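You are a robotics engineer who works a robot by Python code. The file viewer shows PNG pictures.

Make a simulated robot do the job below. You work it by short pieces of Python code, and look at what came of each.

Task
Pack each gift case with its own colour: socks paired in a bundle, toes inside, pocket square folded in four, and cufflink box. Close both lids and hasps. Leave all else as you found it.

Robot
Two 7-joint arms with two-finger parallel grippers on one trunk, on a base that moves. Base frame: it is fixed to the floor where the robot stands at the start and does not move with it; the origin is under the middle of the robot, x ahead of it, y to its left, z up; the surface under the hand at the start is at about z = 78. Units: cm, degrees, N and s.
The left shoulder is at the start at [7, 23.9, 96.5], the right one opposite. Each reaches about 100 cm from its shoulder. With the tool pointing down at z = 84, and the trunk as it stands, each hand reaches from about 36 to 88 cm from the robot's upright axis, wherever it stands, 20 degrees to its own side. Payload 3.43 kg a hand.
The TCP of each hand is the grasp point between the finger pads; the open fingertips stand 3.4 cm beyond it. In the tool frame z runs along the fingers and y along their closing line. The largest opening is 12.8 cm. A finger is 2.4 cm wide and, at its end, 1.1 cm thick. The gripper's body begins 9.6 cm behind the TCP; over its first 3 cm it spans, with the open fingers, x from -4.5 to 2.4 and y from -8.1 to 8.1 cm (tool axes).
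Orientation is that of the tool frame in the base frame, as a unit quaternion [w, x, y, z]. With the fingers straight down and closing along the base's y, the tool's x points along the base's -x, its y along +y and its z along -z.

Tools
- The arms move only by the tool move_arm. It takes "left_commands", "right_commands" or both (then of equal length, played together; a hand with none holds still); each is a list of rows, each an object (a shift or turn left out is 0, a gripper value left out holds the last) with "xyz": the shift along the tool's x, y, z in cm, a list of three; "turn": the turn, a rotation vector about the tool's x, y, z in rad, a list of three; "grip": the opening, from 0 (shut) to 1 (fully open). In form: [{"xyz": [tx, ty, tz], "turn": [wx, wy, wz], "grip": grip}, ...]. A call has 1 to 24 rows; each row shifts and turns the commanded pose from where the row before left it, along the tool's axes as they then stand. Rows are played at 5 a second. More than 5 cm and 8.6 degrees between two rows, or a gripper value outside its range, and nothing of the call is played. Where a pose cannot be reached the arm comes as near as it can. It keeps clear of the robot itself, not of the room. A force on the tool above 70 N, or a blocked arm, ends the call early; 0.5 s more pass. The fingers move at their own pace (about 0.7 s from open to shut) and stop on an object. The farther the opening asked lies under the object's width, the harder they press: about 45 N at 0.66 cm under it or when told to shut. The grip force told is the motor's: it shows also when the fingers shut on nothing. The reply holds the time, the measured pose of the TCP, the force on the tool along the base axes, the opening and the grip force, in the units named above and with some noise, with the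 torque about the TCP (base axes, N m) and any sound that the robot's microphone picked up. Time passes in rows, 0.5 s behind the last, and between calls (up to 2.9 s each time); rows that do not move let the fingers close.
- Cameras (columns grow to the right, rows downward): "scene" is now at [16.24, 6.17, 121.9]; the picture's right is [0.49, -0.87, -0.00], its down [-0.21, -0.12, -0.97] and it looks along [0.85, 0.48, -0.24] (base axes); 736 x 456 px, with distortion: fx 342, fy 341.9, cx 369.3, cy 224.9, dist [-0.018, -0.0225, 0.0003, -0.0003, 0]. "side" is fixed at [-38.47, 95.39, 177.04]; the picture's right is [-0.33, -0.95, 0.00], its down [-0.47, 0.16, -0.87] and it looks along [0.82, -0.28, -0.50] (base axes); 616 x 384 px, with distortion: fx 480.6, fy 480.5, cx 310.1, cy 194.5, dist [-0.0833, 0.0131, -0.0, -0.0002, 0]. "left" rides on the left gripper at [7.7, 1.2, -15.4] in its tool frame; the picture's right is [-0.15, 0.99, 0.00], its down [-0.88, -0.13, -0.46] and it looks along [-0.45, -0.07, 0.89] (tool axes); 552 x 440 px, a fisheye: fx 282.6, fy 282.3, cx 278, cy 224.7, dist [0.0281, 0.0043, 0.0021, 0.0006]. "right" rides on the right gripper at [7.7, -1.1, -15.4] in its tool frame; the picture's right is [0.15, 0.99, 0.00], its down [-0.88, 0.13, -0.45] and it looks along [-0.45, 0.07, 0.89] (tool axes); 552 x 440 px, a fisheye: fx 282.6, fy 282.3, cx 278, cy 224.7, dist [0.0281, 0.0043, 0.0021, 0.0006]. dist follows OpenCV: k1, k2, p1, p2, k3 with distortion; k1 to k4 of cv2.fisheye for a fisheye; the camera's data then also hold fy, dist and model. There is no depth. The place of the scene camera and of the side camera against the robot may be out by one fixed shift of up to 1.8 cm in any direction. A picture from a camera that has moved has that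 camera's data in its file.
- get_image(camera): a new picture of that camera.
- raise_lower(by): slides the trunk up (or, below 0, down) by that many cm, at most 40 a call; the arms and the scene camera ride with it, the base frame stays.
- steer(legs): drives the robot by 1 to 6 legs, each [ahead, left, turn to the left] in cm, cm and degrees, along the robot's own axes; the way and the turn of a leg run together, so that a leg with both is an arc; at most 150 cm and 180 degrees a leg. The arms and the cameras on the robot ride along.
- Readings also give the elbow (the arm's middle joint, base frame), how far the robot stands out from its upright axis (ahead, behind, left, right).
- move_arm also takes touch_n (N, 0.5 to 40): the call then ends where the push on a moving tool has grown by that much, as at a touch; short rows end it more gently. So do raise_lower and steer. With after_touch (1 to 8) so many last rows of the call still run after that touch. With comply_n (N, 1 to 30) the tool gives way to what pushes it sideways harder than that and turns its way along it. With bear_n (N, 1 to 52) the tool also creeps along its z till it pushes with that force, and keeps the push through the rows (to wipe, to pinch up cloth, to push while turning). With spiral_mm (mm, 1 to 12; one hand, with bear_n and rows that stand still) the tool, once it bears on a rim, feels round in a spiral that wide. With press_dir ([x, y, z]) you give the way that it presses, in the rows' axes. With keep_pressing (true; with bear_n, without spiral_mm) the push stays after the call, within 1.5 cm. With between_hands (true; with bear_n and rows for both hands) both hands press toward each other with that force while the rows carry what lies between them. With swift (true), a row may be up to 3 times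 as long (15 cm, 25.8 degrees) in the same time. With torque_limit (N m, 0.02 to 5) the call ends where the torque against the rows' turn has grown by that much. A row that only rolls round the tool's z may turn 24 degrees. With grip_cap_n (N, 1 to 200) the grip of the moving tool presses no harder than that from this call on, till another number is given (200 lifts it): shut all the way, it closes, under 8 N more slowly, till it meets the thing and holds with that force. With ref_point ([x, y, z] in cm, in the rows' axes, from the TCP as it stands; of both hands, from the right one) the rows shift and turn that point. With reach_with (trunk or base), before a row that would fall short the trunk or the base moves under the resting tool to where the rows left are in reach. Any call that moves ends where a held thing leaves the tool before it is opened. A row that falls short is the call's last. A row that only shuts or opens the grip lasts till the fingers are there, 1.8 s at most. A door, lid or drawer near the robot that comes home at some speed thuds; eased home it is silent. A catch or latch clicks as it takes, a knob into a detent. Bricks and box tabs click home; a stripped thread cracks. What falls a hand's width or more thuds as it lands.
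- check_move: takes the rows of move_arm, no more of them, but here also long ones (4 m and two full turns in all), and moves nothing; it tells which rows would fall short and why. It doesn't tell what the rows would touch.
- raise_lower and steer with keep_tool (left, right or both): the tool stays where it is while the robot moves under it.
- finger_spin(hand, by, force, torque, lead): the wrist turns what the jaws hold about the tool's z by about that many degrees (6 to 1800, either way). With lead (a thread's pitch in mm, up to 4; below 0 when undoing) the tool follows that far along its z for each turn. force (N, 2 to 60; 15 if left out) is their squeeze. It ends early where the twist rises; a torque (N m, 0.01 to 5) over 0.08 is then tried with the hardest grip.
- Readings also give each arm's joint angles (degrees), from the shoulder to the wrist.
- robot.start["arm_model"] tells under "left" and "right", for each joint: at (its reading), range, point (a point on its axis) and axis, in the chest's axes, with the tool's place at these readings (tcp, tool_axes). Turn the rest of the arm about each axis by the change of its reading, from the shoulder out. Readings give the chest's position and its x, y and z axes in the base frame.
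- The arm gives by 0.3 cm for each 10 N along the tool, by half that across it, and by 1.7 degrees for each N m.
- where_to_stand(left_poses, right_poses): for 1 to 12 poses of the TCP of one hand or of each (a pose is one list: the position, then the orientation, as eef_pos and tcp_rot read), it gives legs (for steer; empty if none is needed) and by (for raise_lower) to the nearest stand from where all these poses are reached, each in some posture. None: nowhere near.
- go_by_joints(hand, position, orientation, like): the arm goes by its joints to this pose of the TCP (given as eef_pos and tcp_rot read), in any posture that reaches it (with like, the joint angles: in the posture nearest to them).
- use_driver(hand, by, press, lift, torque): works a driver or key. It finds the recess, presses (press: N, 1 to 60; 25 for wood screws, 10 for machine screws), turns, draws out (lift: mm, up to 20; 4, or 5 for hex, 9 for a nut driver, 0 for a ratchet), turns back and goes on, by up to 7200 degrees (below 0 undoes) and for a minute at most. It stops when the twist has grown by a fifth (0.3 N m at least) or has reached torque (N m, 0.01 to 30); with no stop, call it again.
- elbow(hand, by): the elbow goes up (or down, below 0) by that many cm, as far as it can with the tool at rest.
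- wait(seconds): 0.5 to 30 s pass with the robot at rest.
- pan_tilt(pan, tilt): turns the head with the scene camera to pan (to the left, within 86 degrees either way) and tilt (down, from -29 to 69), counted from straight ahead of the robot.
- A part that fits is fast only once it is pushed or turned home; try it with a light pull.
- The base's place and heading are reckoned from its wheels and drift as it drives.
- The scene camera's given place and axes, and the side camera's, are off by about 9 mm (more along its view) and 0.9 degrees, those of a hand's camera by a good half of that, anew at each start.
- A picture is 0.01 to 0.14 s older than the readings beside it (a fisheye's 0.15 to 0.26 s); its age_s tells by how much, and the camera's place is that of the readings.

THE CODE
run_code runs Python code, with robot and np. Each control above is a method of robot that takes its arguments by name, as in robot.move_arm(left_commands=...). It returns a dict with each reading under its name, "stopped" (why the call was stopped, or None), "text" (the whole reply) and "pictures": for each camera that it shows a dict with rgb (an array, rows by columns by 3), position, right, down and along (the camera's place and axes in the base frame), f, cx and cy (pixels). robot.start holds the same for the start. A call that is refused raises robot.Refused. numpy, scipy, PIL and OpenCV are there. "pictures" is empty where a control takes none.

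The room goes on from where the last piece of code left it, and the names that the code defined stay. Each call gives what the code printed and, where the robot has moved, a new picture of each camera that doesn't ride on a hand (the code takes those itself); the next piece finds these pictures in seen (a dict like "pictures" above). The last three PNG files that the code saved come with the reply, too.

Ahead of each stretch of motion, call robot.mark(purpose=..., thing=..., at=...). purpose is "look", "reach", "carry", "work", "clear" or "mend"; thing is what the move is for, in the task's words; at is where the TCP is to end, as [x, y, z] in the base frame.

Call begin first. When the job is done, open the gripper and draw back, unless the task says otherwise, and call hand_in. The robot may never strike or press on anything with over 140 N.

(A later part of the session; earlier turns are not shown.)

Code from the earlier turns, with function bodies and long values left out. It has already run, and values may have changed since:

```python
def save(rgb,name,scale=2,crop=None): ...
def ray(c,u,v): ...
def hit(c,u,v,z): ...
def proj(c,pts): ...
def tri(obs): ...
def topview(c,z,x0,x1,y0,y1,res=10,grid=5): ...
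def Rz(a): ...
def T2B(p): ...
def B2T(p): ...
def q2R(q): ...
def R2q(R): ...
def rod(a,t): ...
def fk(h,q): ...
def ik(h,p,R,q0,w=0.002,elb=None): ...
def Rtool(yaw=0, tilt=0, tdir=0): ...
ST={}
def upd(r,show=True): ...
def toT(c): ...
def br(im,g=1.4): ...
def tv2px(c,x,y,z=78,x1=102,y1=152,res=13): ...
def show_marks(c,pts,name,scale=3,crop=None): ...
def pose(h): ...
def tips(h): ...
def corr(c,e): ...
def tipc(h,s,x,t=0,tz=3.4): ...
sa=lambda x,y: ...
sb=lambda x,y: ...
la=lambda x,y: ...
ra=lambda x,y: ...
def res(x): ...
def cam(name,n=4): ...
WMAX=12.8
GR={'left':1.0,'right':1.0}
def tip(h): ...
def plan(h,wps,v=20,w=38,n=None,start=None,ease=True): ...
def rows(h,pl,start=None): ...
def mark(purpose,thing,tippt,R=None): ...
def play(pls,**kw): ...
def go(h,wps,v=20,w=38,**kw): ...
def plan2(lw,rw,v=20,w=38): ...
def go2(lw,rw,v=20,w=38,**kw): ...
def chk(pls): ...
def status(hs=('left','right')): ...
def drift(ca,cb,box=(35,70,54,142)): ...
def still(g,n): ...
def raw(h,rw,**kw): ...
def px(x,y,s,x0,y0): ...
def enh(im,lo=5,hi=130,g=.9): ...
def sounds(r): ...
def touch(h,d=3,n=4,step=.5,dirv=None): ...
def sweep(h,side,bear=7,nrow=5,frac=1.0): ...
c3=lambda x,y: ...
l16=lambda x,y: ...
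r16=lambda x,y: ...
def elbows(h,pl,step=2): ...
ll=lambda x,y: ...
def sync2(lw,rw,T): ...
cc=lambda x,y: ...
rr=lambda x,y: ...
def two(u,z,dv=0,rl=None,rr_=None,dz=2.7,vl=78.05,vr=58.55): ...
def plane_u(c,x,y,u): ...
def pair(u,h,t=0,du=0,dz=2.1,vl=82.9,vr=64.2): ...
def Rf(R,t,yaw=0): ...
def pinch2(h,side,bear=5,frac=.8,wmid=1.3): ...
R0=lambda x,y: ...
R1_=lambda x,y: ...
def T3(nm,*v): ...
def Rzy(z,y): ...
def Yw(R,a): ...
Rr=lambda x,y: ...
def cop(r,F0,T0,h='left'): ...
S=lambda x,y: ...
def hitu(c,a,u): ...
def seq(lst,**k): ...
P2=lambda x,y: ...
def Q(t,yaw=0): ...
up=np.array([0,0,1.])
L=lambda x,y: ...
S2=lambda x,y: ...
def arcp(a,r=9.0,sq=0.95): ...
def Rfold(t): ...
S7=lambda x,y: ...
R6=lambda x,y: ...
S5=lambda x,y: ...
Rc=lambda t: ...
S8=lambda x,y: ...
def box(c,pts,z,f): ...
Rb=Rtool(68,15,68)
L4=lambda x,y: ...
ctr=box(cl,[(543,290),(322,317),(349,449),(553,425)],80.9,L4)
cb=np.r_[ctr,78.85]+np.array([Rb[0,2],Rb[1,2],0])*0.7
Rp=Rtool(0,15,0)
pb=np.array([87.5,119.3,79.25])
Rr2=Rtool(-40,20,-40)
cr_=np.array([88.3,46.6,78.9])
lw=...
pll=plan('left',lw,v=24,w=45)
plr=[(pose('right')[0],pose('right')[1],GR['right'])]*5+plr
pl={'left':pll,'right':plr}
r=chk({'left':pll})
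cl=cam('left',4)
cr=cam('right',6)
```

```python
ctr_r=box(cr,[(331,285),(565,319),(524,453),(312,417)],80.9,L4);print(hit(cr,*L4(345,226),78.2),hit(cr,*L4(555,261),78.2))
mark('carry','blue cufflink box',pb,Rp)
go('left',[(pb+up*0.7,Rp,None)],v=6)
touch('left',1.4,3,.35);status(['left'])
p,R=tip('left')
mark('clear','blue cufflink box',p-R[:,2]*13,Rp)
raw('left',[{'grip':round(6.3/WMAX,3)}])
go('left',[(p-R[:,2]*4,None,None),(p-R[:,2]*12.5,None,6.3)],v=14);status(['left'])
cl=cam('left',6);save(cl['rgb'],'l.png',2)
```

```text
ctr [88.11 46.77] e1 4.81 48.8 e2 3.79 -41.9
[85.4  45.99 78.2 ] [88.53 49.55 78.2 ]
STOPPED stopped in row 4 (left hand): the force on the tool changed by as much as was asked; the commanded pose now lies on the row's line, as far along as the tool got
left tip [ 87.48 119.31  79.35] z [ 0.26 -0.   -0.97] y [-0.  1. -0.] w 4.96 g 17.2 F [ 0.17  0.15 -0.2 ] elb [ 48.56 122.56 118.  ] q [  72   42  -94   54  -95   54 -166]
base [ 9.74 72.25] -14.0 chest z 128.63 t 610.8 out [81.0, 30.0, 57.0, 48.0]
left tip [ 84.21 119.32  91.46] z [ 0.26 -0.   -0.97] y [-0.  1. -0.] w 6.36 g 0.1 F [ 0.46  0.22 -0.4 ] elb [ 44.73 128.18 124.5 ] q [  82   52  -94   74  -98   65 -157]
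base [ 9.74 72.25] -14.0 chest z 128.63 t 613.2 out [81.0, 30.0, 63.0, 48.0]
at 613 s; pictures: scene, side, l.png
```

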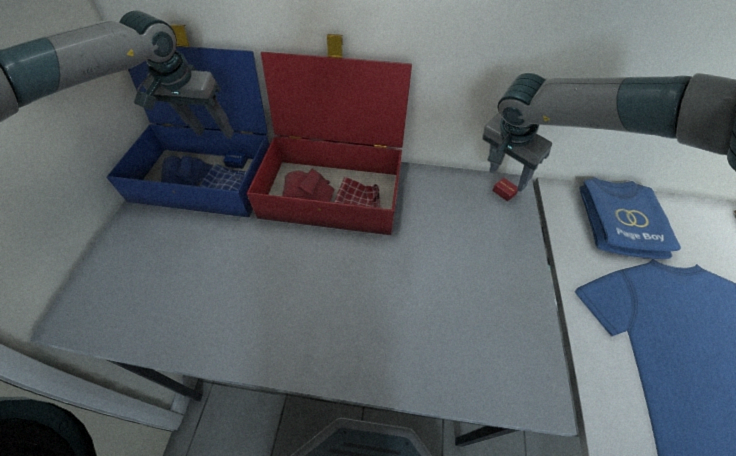

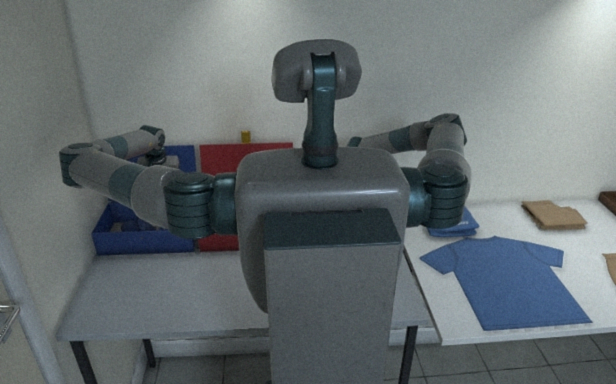

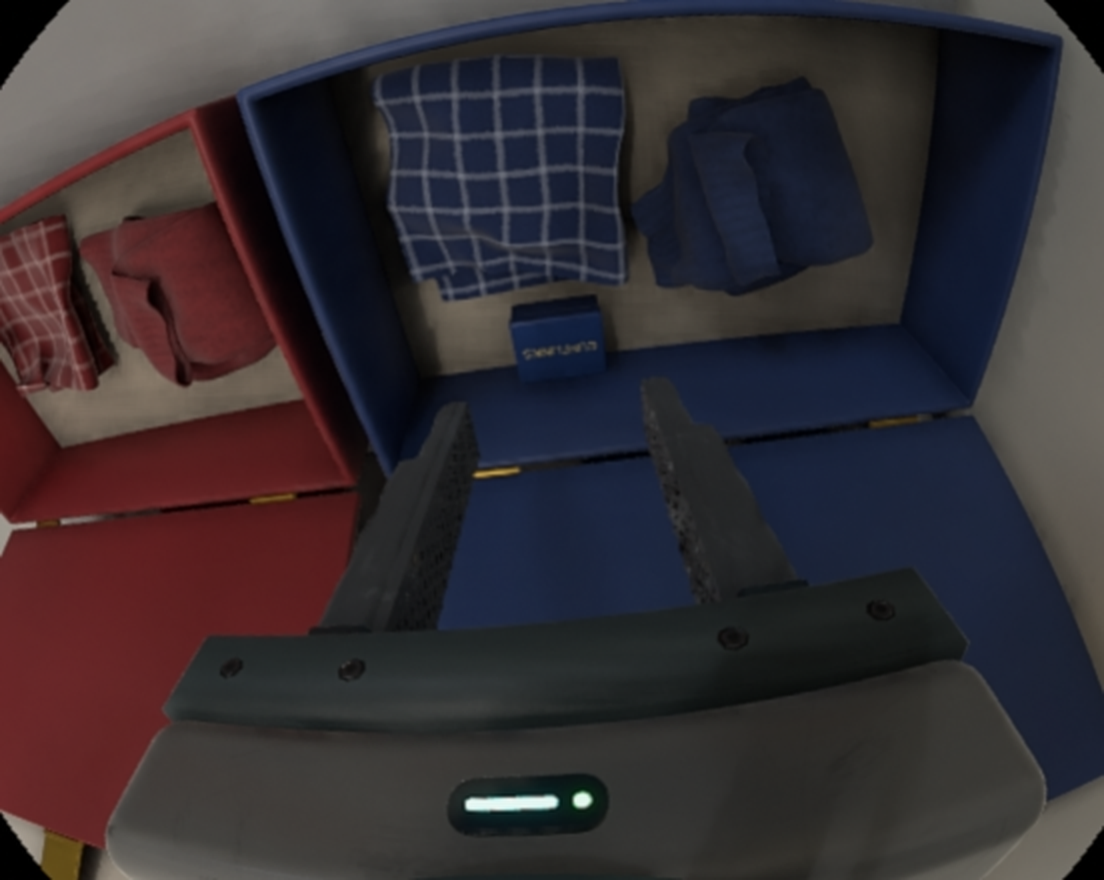

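```python
Rr2=Rtool(-41,20,-41);cr_=np.r_[ctr_r,78.95]+np.array([Rr2[0,2],Rr2[1,2],0])*0.7
mark('reach','red cufflink box',cr_,Rr2)
go('right',[(cr_,Rr2,6.9)],v=10)
raw('right',[{'grip':0.0}],grip_cap_n=20);status(['right'])
if 4.6<ST['right_width']<5.2:
    Rq=Rtool(0,20,0);pr_=np.array([87.8,84.0,79.35])
    mark('carry','red cufflink box',pr_,Rq)
    wps=[(cr_-Rr2[:,2]*4,None,None),((85,60,92),Rtool(-25,20,-25),None),(pr_-Rq[:,2]*12.5+np.array([0,-2,0]),Rq,None),(pr_-Rq[:,2]*6,Rq,None)]
    pl=plan('right',wps,v=22,w=45);r=chk({'right':pl})
    if 'every row' in r['text']: play({'right':pl});status(['right'])
cr=cam('right',8);save(cr['rgb'],'r.png',2)
save(topview(cr,78.8,68,92,72,96,40,2),'t.png',1)
```

```text
right tip [88.32 46.62 78.96] z [ 0.26 -0.23 -0.94] y [ 0.66  0.76 -0.  ] w 0.0 g 9.4 F [-0.28  1.06 -2.2 ] elb [ 56.86  34.95 120.7 ] q [  81   22 -114   64 -108   61  -85]
base [ 9.74 72.25] -14.0 chest z 128.63 t 618.2 out [81.0, 30.0, 63.0, 46.0]
at 618 s; pictures: scene, side, r.png, t.png
```

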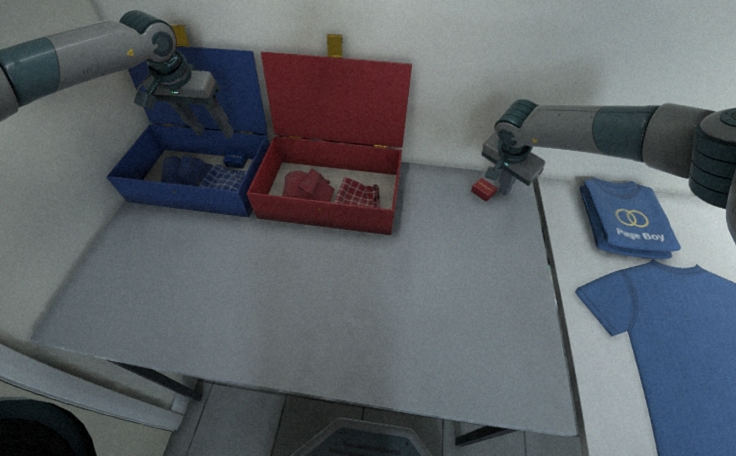

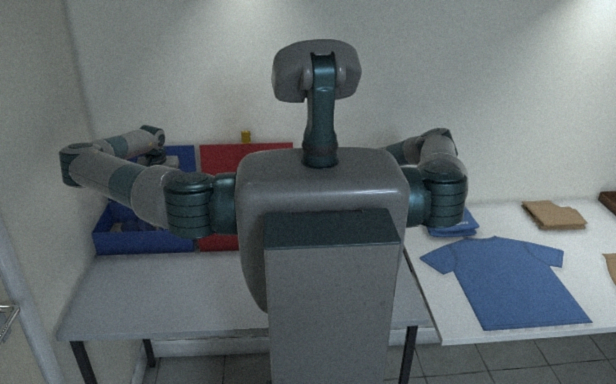

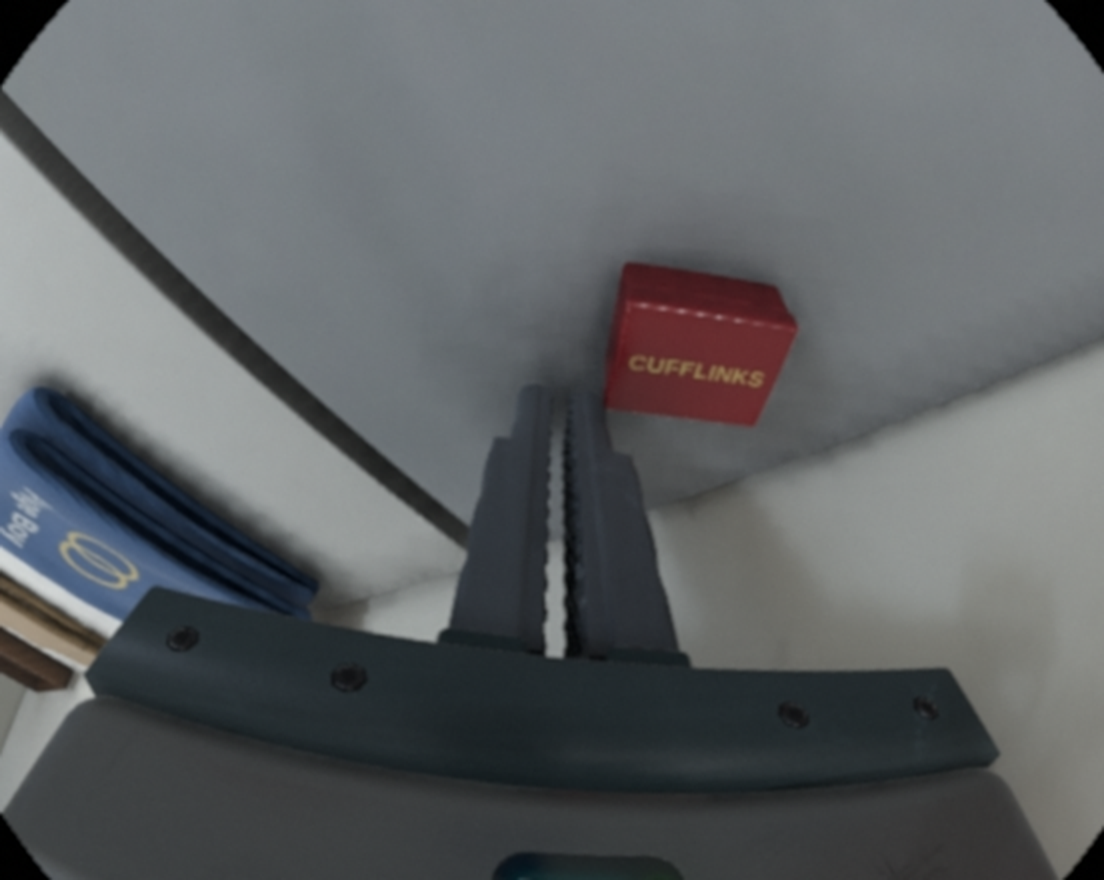

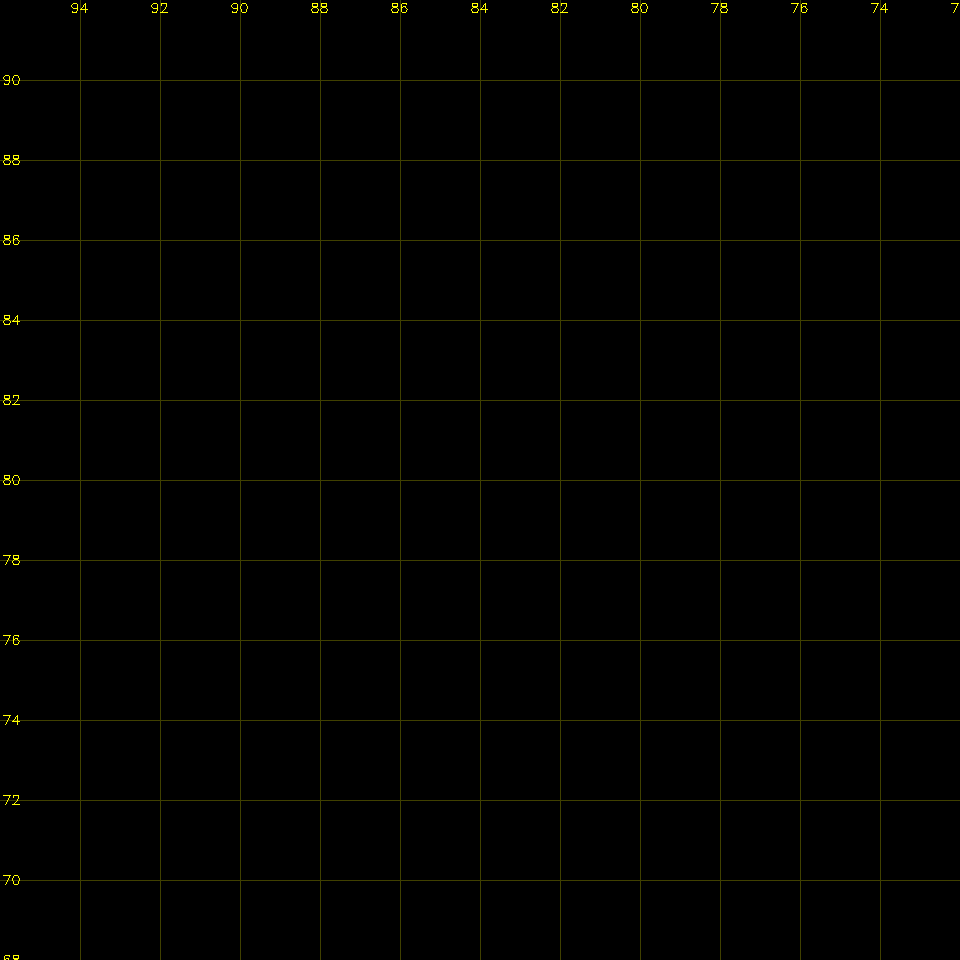

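```python
status(['right'])
cr=cam('right',8);save(cr['rgb'],'r.png',4,(230,90,440,270));cs=cam('scene',8);save(cs['rgb'],'s.png',8,(440,135,555,235))
```

```text
right tip [88.32 46.62 78.96] z [ 0.26 -0.23 -0.94] y [ 0.66  0.76 -0.  ] w 0.0 g 9.4 F [-0.28  1.06 -2.2 ] elb [ 56.86  34.95 120.7 ] q [  81   22 -114   64 -108   61  -85]
base [ 9.74 72.25] -14.0 chest z 128.63 t 618.2 out [81.0, 30.0, 63.0, 46.0]
at 618 s; pictures: r.png, s.png
```

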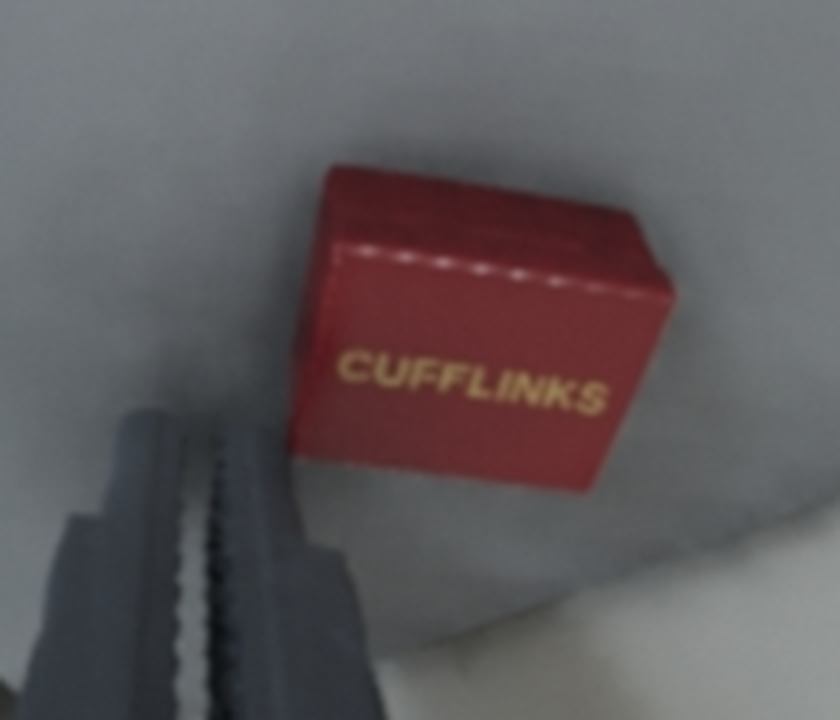

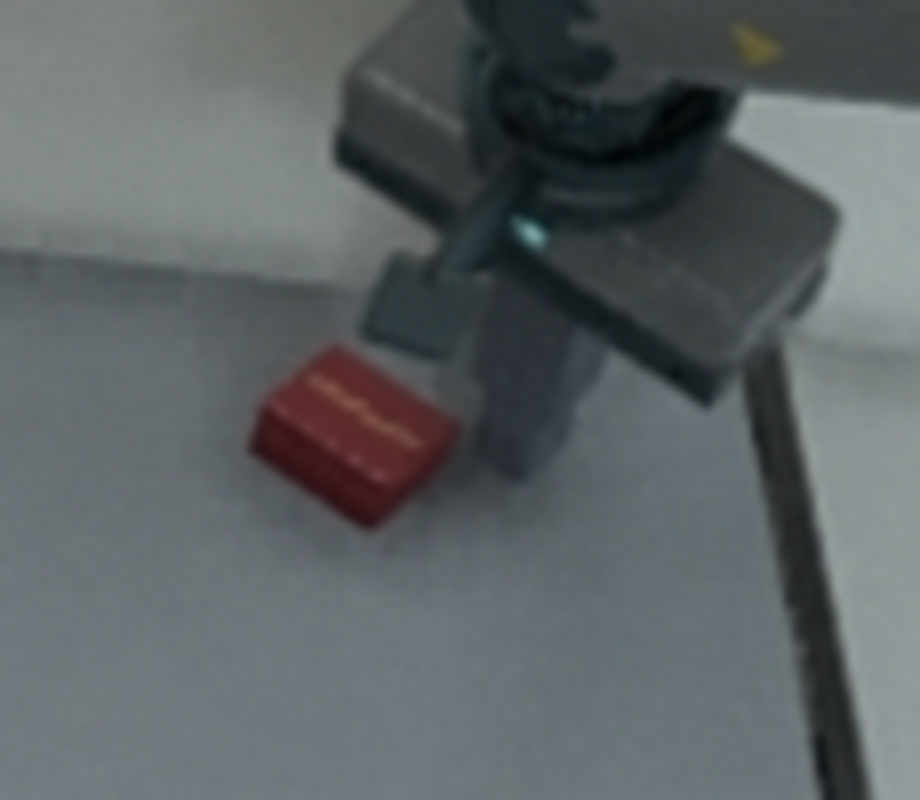

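```python
R4=lambda x,y:px(x,y,4,230,90)
ctr_r=box(cr,[(333,250),(677,299),(590,492),(290,455)],80.9,R4);print(hit(cr,*R4(330,164),78.2),hit(cr,*R4(632,212),78.2))
Rr2=Rtool(-41,20,-41);cr_=np.r_[ctr_r,78.95]+np.array([Rr2[0,2],Rr2[1,2],0])*0.7
p,R=tip('right')
mark('mend','red cufflink box',cr_,Rr2)
go('right',[(p-R[:,2]*1.0+up*3.2,None,0.0),(cr_-Rr2[:,2]*5.5,Rr2,7.2)],v=7);status(['right'])
cr=cam('right',6);save(cr['rgb'],'r.png',4,(170,100,380,280))
```

```text
ctr [87.25 52.1 ] e1 4.74 51.6 e2 3.62 -38.9
[84.56 51.35 78.2 ] [87.52 55.08 78.2 ]
right tip [85.98 53.14 84.12] z [ 0.26 -0.23 -0.94] y [ 0.66  0.76 -0.  ] w 7.21 g 0.0 F [ 0.14  0.66 -1.7 ] elb [ 57.82  36.44 124.1 ] q [  85   20 -114   74 -109   68  -76]
base [ 9.74 72.25] -14.0 chest z 128.63 t 620.5 out [80.0, 30.0, 63.0, 45.0]
at 620 s; pictures: scene, side, r.png
```

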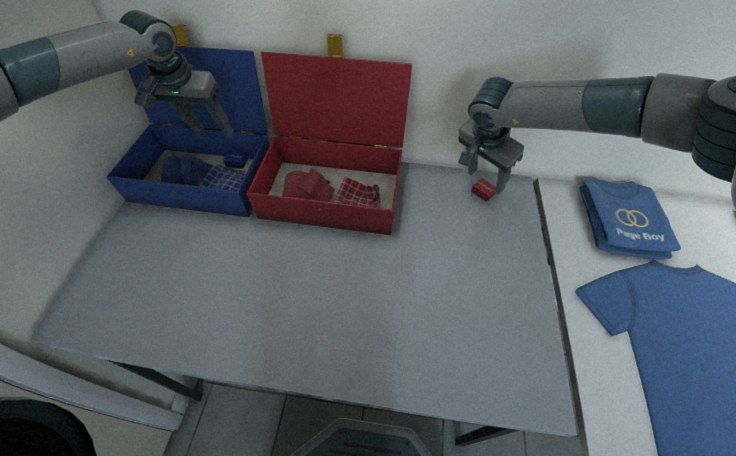

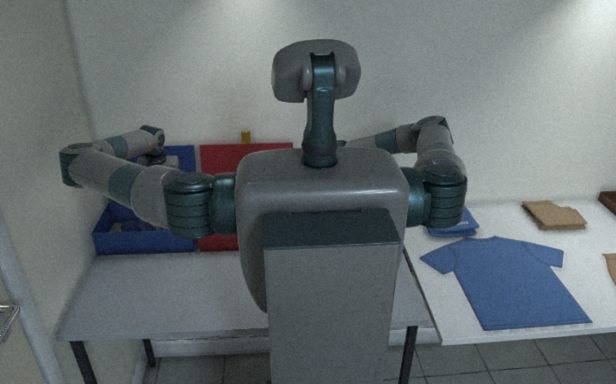

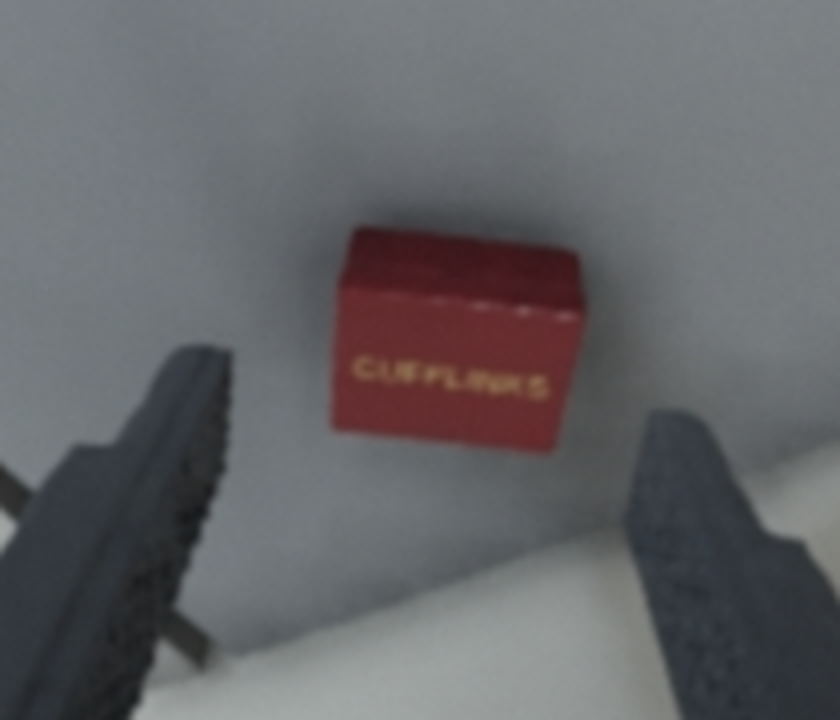

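```python
ctr_r=box(cr,[(340,288),(586,316),(555,454),(331,430)],80.9,L4)
Rr2=Rtool(-38.5,20,-38.5);cr_=np.r_[ctr_r,78.95]+np.array([Rr2[0,2],Rr2[1,2],0])*0.7
mark('reach','red cufflink box',cr_,Rr2)
go('right',[(cr_,Rr2,7.2)],v=8);status(['right'])
cr=cam('right',3);save(cr['rgb'],'r.png',4,(170,100,380,280))
```

```text
ctr [87.16 52.54] e1 4.81 51.3 e2 3.77 -38.7
right tip [87.32 52.51 78.94] z [ 0.27 -0.21 -0.94] y [0.63 0.78 0.  ] w 7.21 g 0.1 F [ 0.18  1.29 -1.8 ] elb [ 57.69  37.75 120.5 ] q [  80   19 -114   66 -110   62  -82]
base [ 9.74 72.25] -14.0 chest z 128.64 t 621.9 out [81.0, 30.0, 63.0, 43.0]
at 622 s; pictures: scene, side, r.png
```

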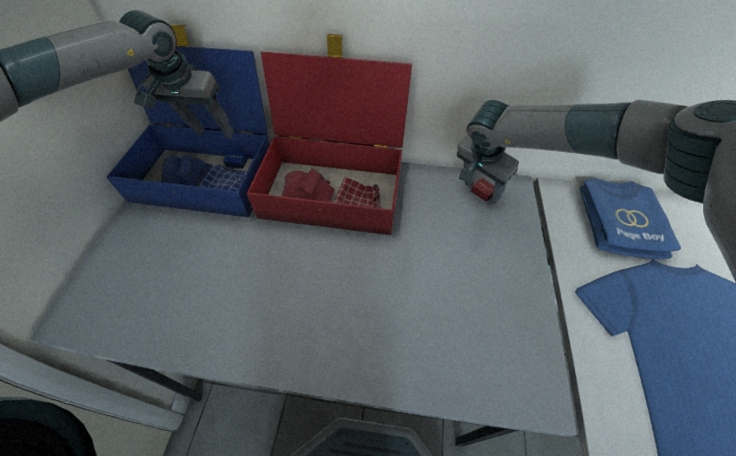

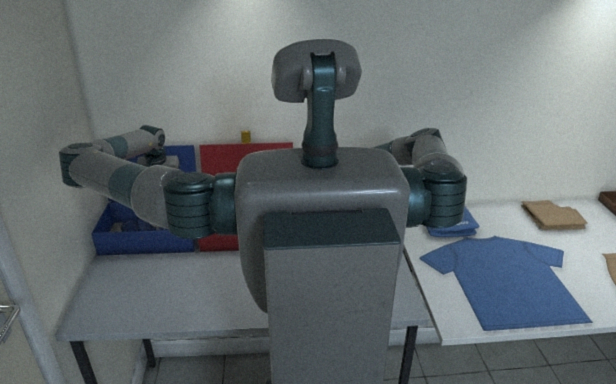

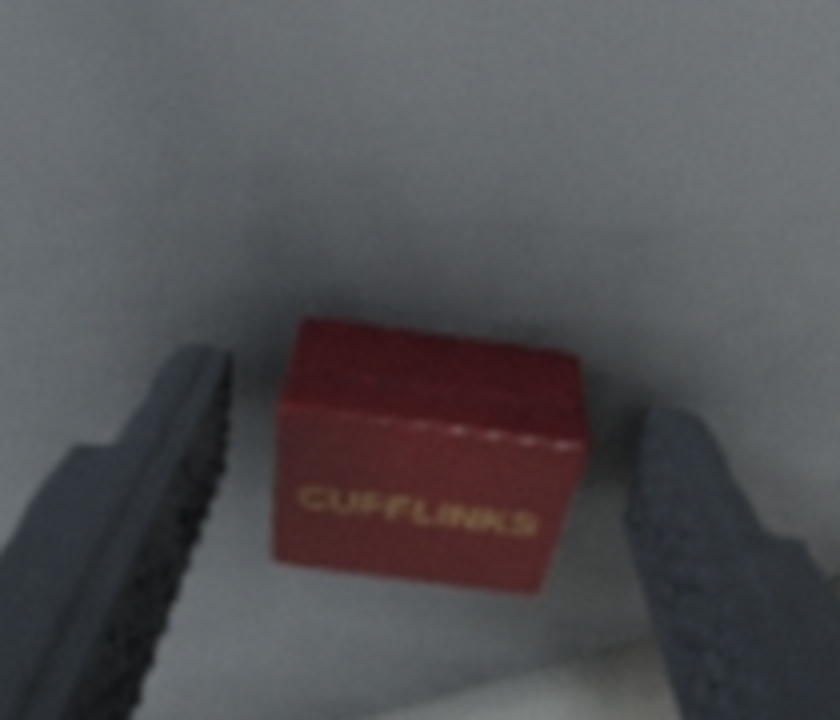

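```python
raw('right',[{'grip':0.0}],grip_cap_n=20);status(['right'])
if 4.6<ST['right_width']<5.2:
    Rq=Rtool(0,20,0);pr_=np.array([87.8,84.0,79.35])
    mark('carry','red cufflink box',pr_,Rq)
    wps=[(cr_-Rr2[:,2]*4,None,None),((84.5,63,92),Rtool(-22,20,-22),None),(pr_-Rq[:,2]*12.5+np.array([0,-2,0]),Rq,None),(pr_-Rq[:,2]*7,Rq,None)]
    pl=plan('right',wps,v=22,w=45);r=chk({'right':pl})
    if 'every row' in r['text']: play({'right':pl});status(['right'])
cr=cam('right',8);save(cr['rgb'],'r.png',2)
save(topview(cr,78.8,68,92,72,96,40,2),'t.png',1)
```

```text
right tip [87.39 52.45 78.93] z [ 0.27 -0.21 -0.94] y [0.62 0.78 0.  ] w 4.96 g 17.1 F [ 0.14  1.07 -2.2 ] elb [ 57.66  37.84 120.5 ] q [  80   18 -114   66 -110   62  -82]
base [ 9.74 72.25] -14.0 chest z 128.63 t 623.9 out [81.0, 30.0, 63.0, 43.0]
CHECK every row is in reach
right tip [85.32 83.99 86.1 ] z [ 0.34  0.01 -0.94] y [-0.    1.    0.01] w 4.96 g 17.0 F [-0.43  1.65 -3.1 ] elb [ 58.65  56.38 122.8 ] q [  84   -6 -110   57 -105   62 -108]
base [ 9.74 72.25] -14.0 chest z 128.42 t 626.8 out [77.0, 30.0, 63.0, 30.0]
at 627 s; pictures: scene, side, r.png, t.png
```

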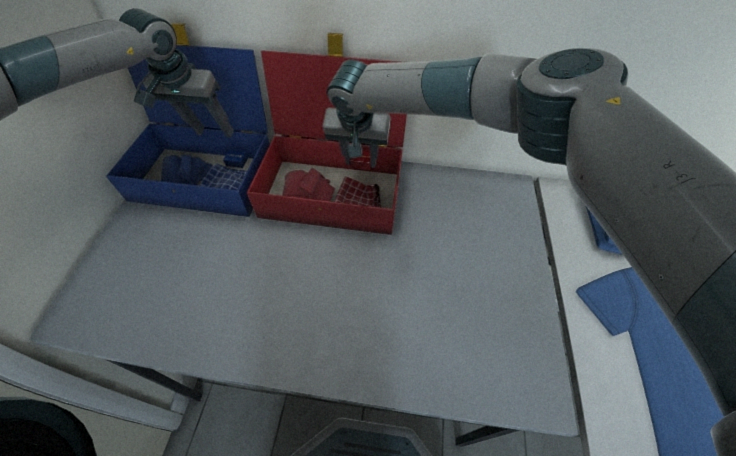

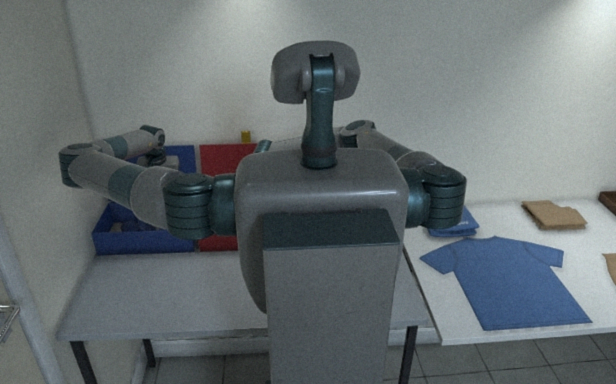

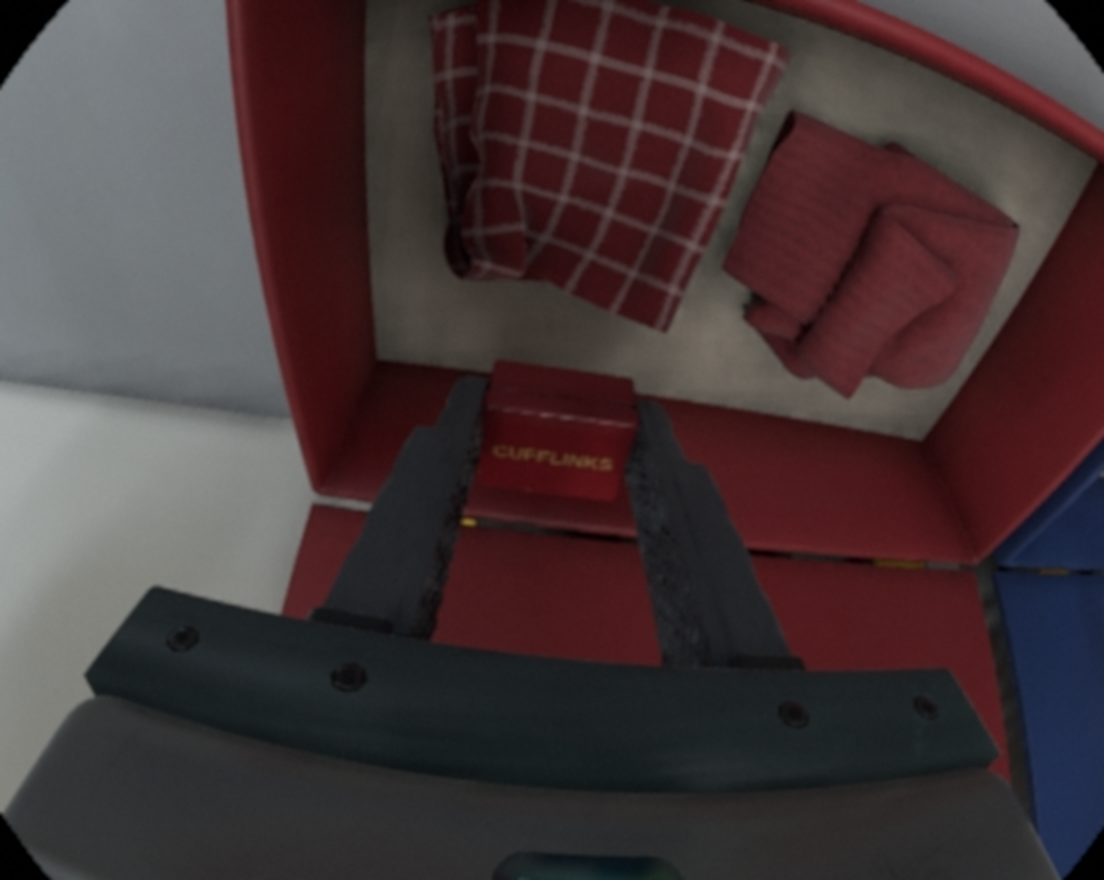

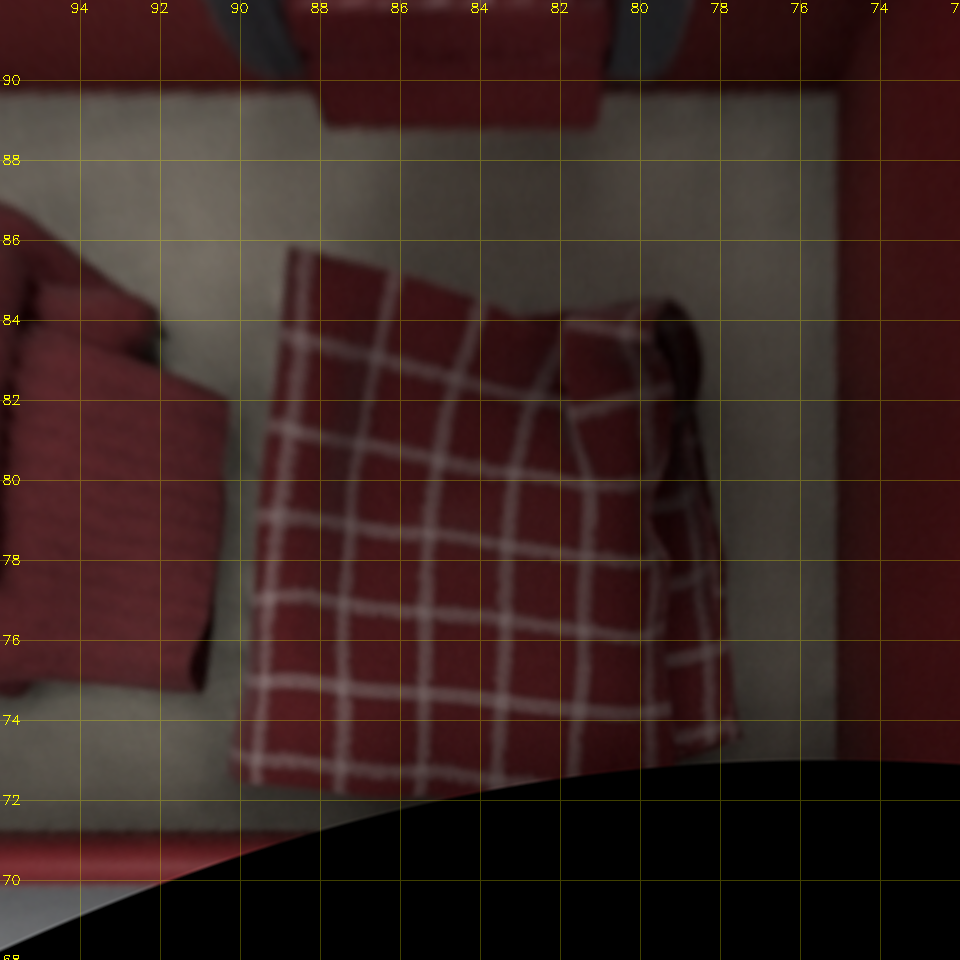

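```python
pr_=np.array([87.75,82.8,79.4])
mark('carry','red cufflink box',pr_,Rq)
go('right',[(pr_+np.array([-0.5,0.2,3.2]),Rq,None),(pr_+up*0.7,Rq,None)],v=7)
touch('right',1.4,3,.35);status(['right'])
p,R=tip('right')
mark('clear','red cufflink box',p-R[:,2]*9,Rq)
raw('right',[{'grip':round(6.3/WMAX,3)}])
go('right',[(p-R[:,2]*3.5,None,None),(p-R[:,2]*9+np.array([-1,-1,0]),Rtool(0,14,0),6.3)],v=12);status(['right'])
cr=cam('right',10);save(cr['rgb'],'r.png',2);save(np.clip(cr['rgb'].astype(float)*1.8,0,255),'r2.png',5,(180,0,400,200))
cl=cam('left',10);save(np.clip(cl['rgb'].astype(float)*1.8,0,255),'l.png',6,(0,70,130,240))
```

```text
STOPPED stopped in row 4 (right hand): the force on the tool changed by as much as was asked; the commanded pose now lies on the row's line, as far along as the tool got
right tip [87.77 82.81 79.43] z [ 0.35 -0.   -0.94] y [-0.  1. -0.] w 4.96 g 17.6 F [-0.83  0.41  0.2 ] elb [ 56.91  59.13 117.6 ] q [  76  -10 -111   42 -105   57 -117]
base [ 9.74 72.25] -14.0 chest z 128.41 t 629.8 out [79.0, 30.0, 63.0, 31.0]
right tip [83.66 81.82 87.9 ] z [ 0.24 -0.   -0.97] y [-0.  1. -0.] w 6.36 g 0.0 F [-0.58 -0.15 -0.1 ] elb [ 59.11  54.23 124.1 ] q [  85   -3 -107   60  -99   67 -112]
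base [ 9.74 72.25] -14.0 chest z 128.42 t 632.6 out [76.0, 30.0, 63.0, 30.0]
at 633 s; pictures: scene, side, r.png, r2.png, l.png
```

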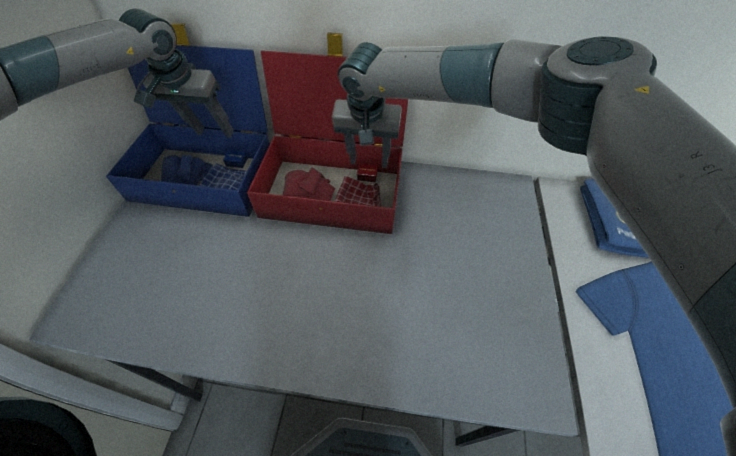

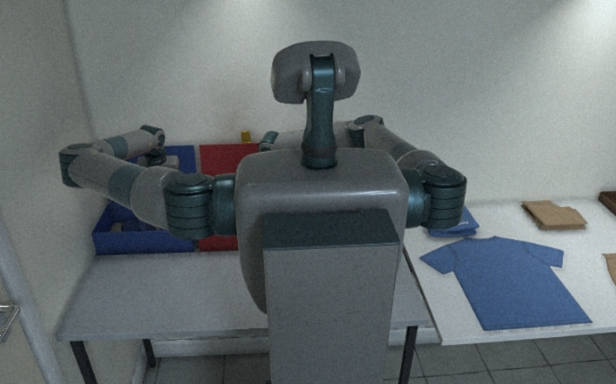

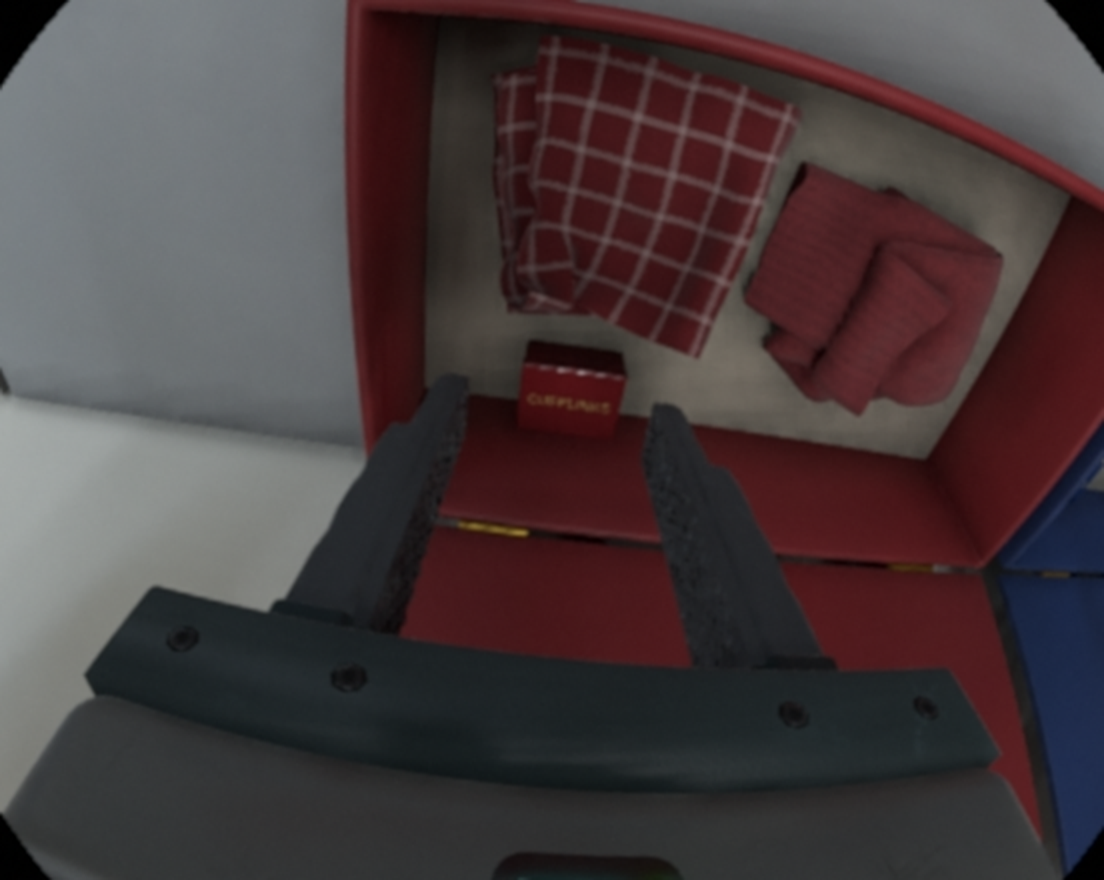

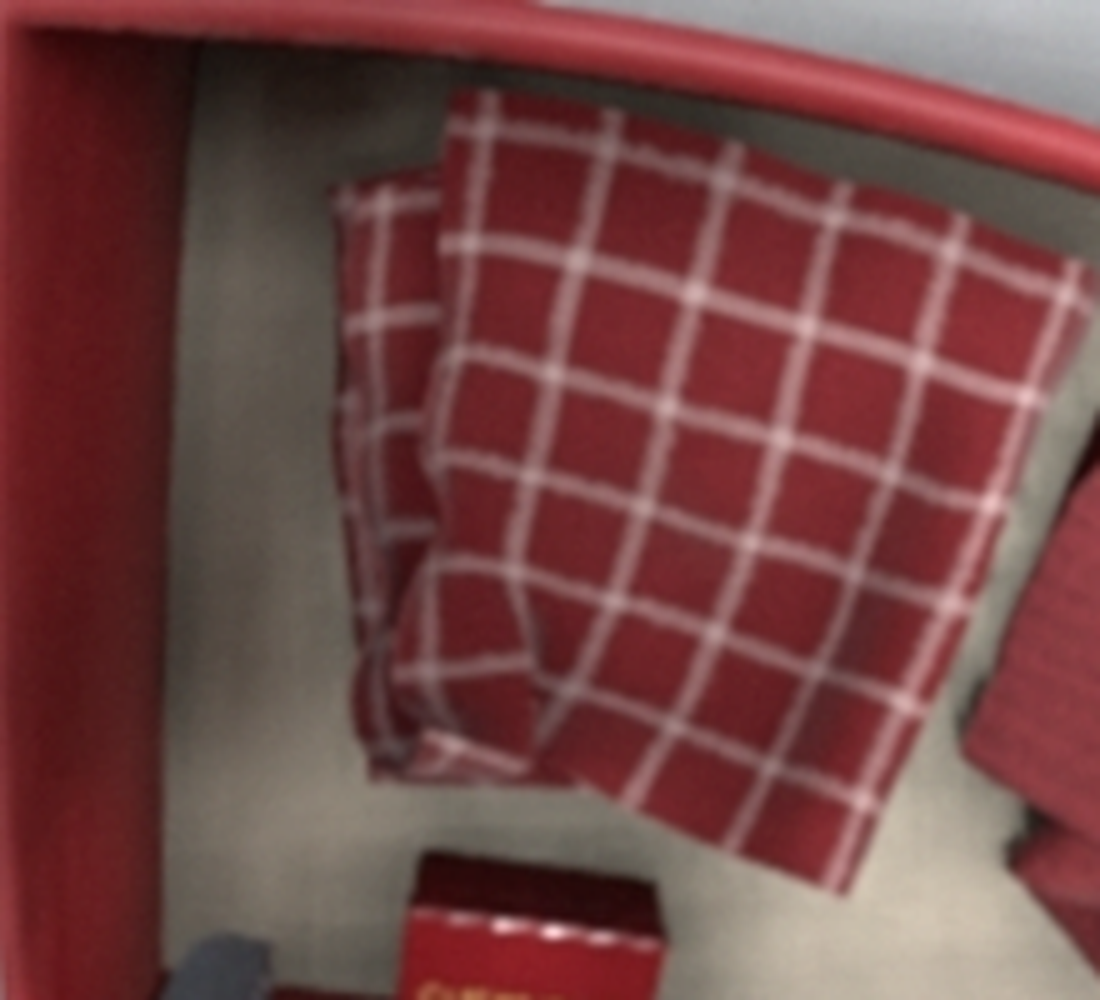

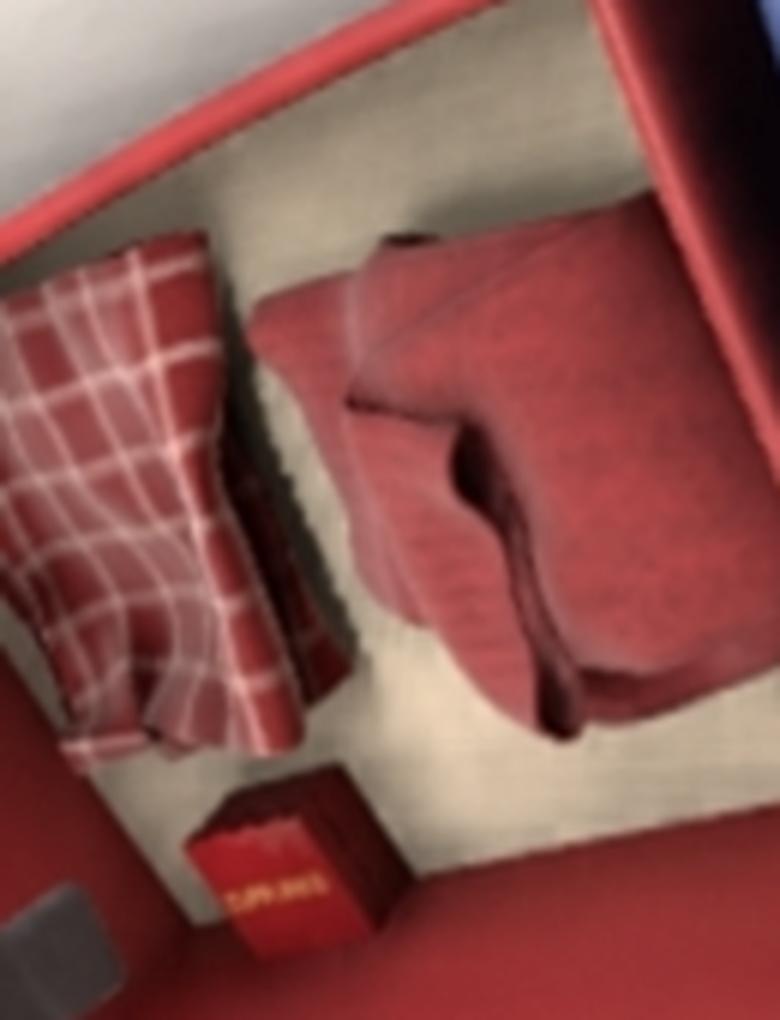

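```python
R5=lambda x,y:px(x,y,5,180,0);L6=lambda x,y:px(x,y,6,0,70)
for n,a,b in [('farL',(845,893),(292,752)),('x1',(862,800),(240,688)),('x2',(905,708),(215,605)),('x3',(950,605),(196,528)),('x4',(990,505),(178,455)),('x5',(1028,395),(158,358)),('x6',(1068,292),(143,280)),('farR',(420,735),(65,745))]:
    p_,e=tri([(cr,*R5(*a)),(cl,*L6(*b))]);print(n,p_,np.round(e[0],2))
print(hit(cl,*L6(352,668),78.6),hit(cl,*L6(235,445),78.6),hit(cl,*L6(208,240),78.6))
cs=cam('scene',12);save(np.clip(cs['rgb'].astype(float)*1.7,0,255),'s.png',10,(305,160,405,225))
```

```text
farL [83.88 88.02 81.7 ] 0.08
x1 [81.93 87.76 81.79] 0.08
x2 [80.09 88.1  81.48] 0.03
x3 [78.31 88.45 81.11] 0.04
x4 [76.62 88.74 80.77] 0.13
x5 [74.65 89.02 80.24] 0.05
x6 [72.92 89.32 79.9 ] 0.16
farR [82.04 80.07 81.65] 0.0
[83.72 87.87 78.6 ] [77.52 88.11 78.6 ] [73.03 90.31 78.6 ]
at 633 s; pictures: s.png
```

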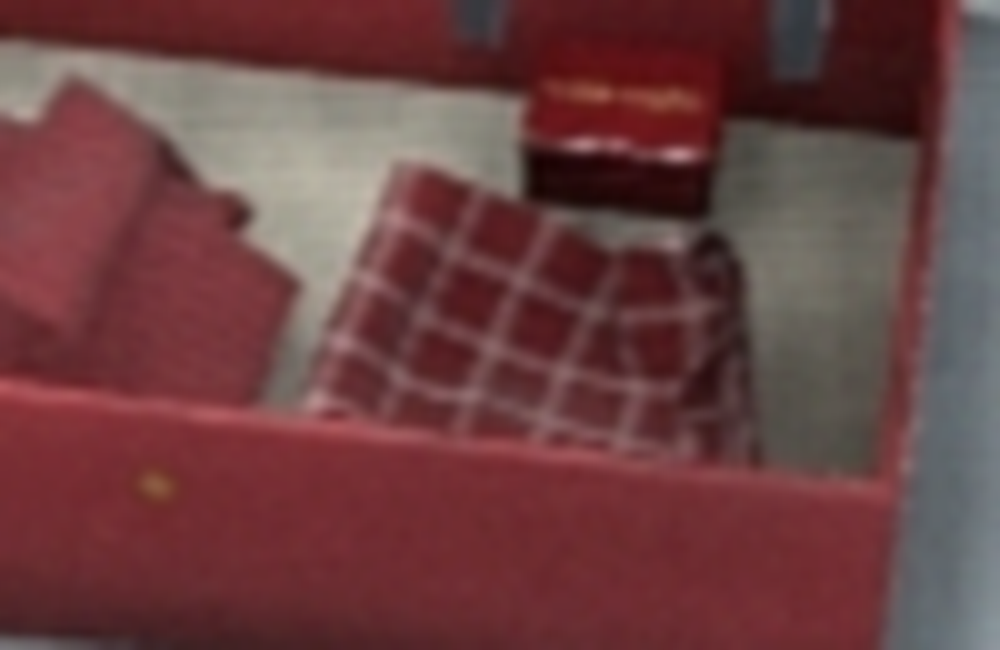

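```python
Rs=rod(np.array([1.,0,0]),np.radians(3.4))@Rtool(0,10,0)
print(Rs[:,1].round(3),Rs[:,2].round(3))
ps=np.array([79.8,83.35,79.15])
mark('work','red pocket square',ps,Rs)
pl=plan('right',[((79.6,83.1,85),Rs,8.6),(ps+up*0.9,Rs,8.6)],v=8);r=chk({'right':pl})
if 'every row' in r['text']:
    play({'right':pl});status(['right'])
cr=cam('right',6);save(np.clip(cr['rgb'].astype(float)*1.8,0,255),'r2.png',4,(150,80,410,280))
```

```text
[0.   1.   0.06] [ 0.17  0.06 -0.98]
CHECK every row is in reach
right tip [79.74 83.3  80.08] z [ 0.17  0.05 -0.98] y [0.   1.   0.05] w 8.57 g 0.1 F [-0.58 -0.15  0.7 ] elb [ 58.21  54.5  119.  ] q [  78   -4 -108   58 -100   62 -111]
base [ 9.74 72.25] -14.0 chest z 128.42 t 634.7 out [76.0, 30.0, 63.0, 30.0]
at 635 s; pictures: scene, side, r2.png
```

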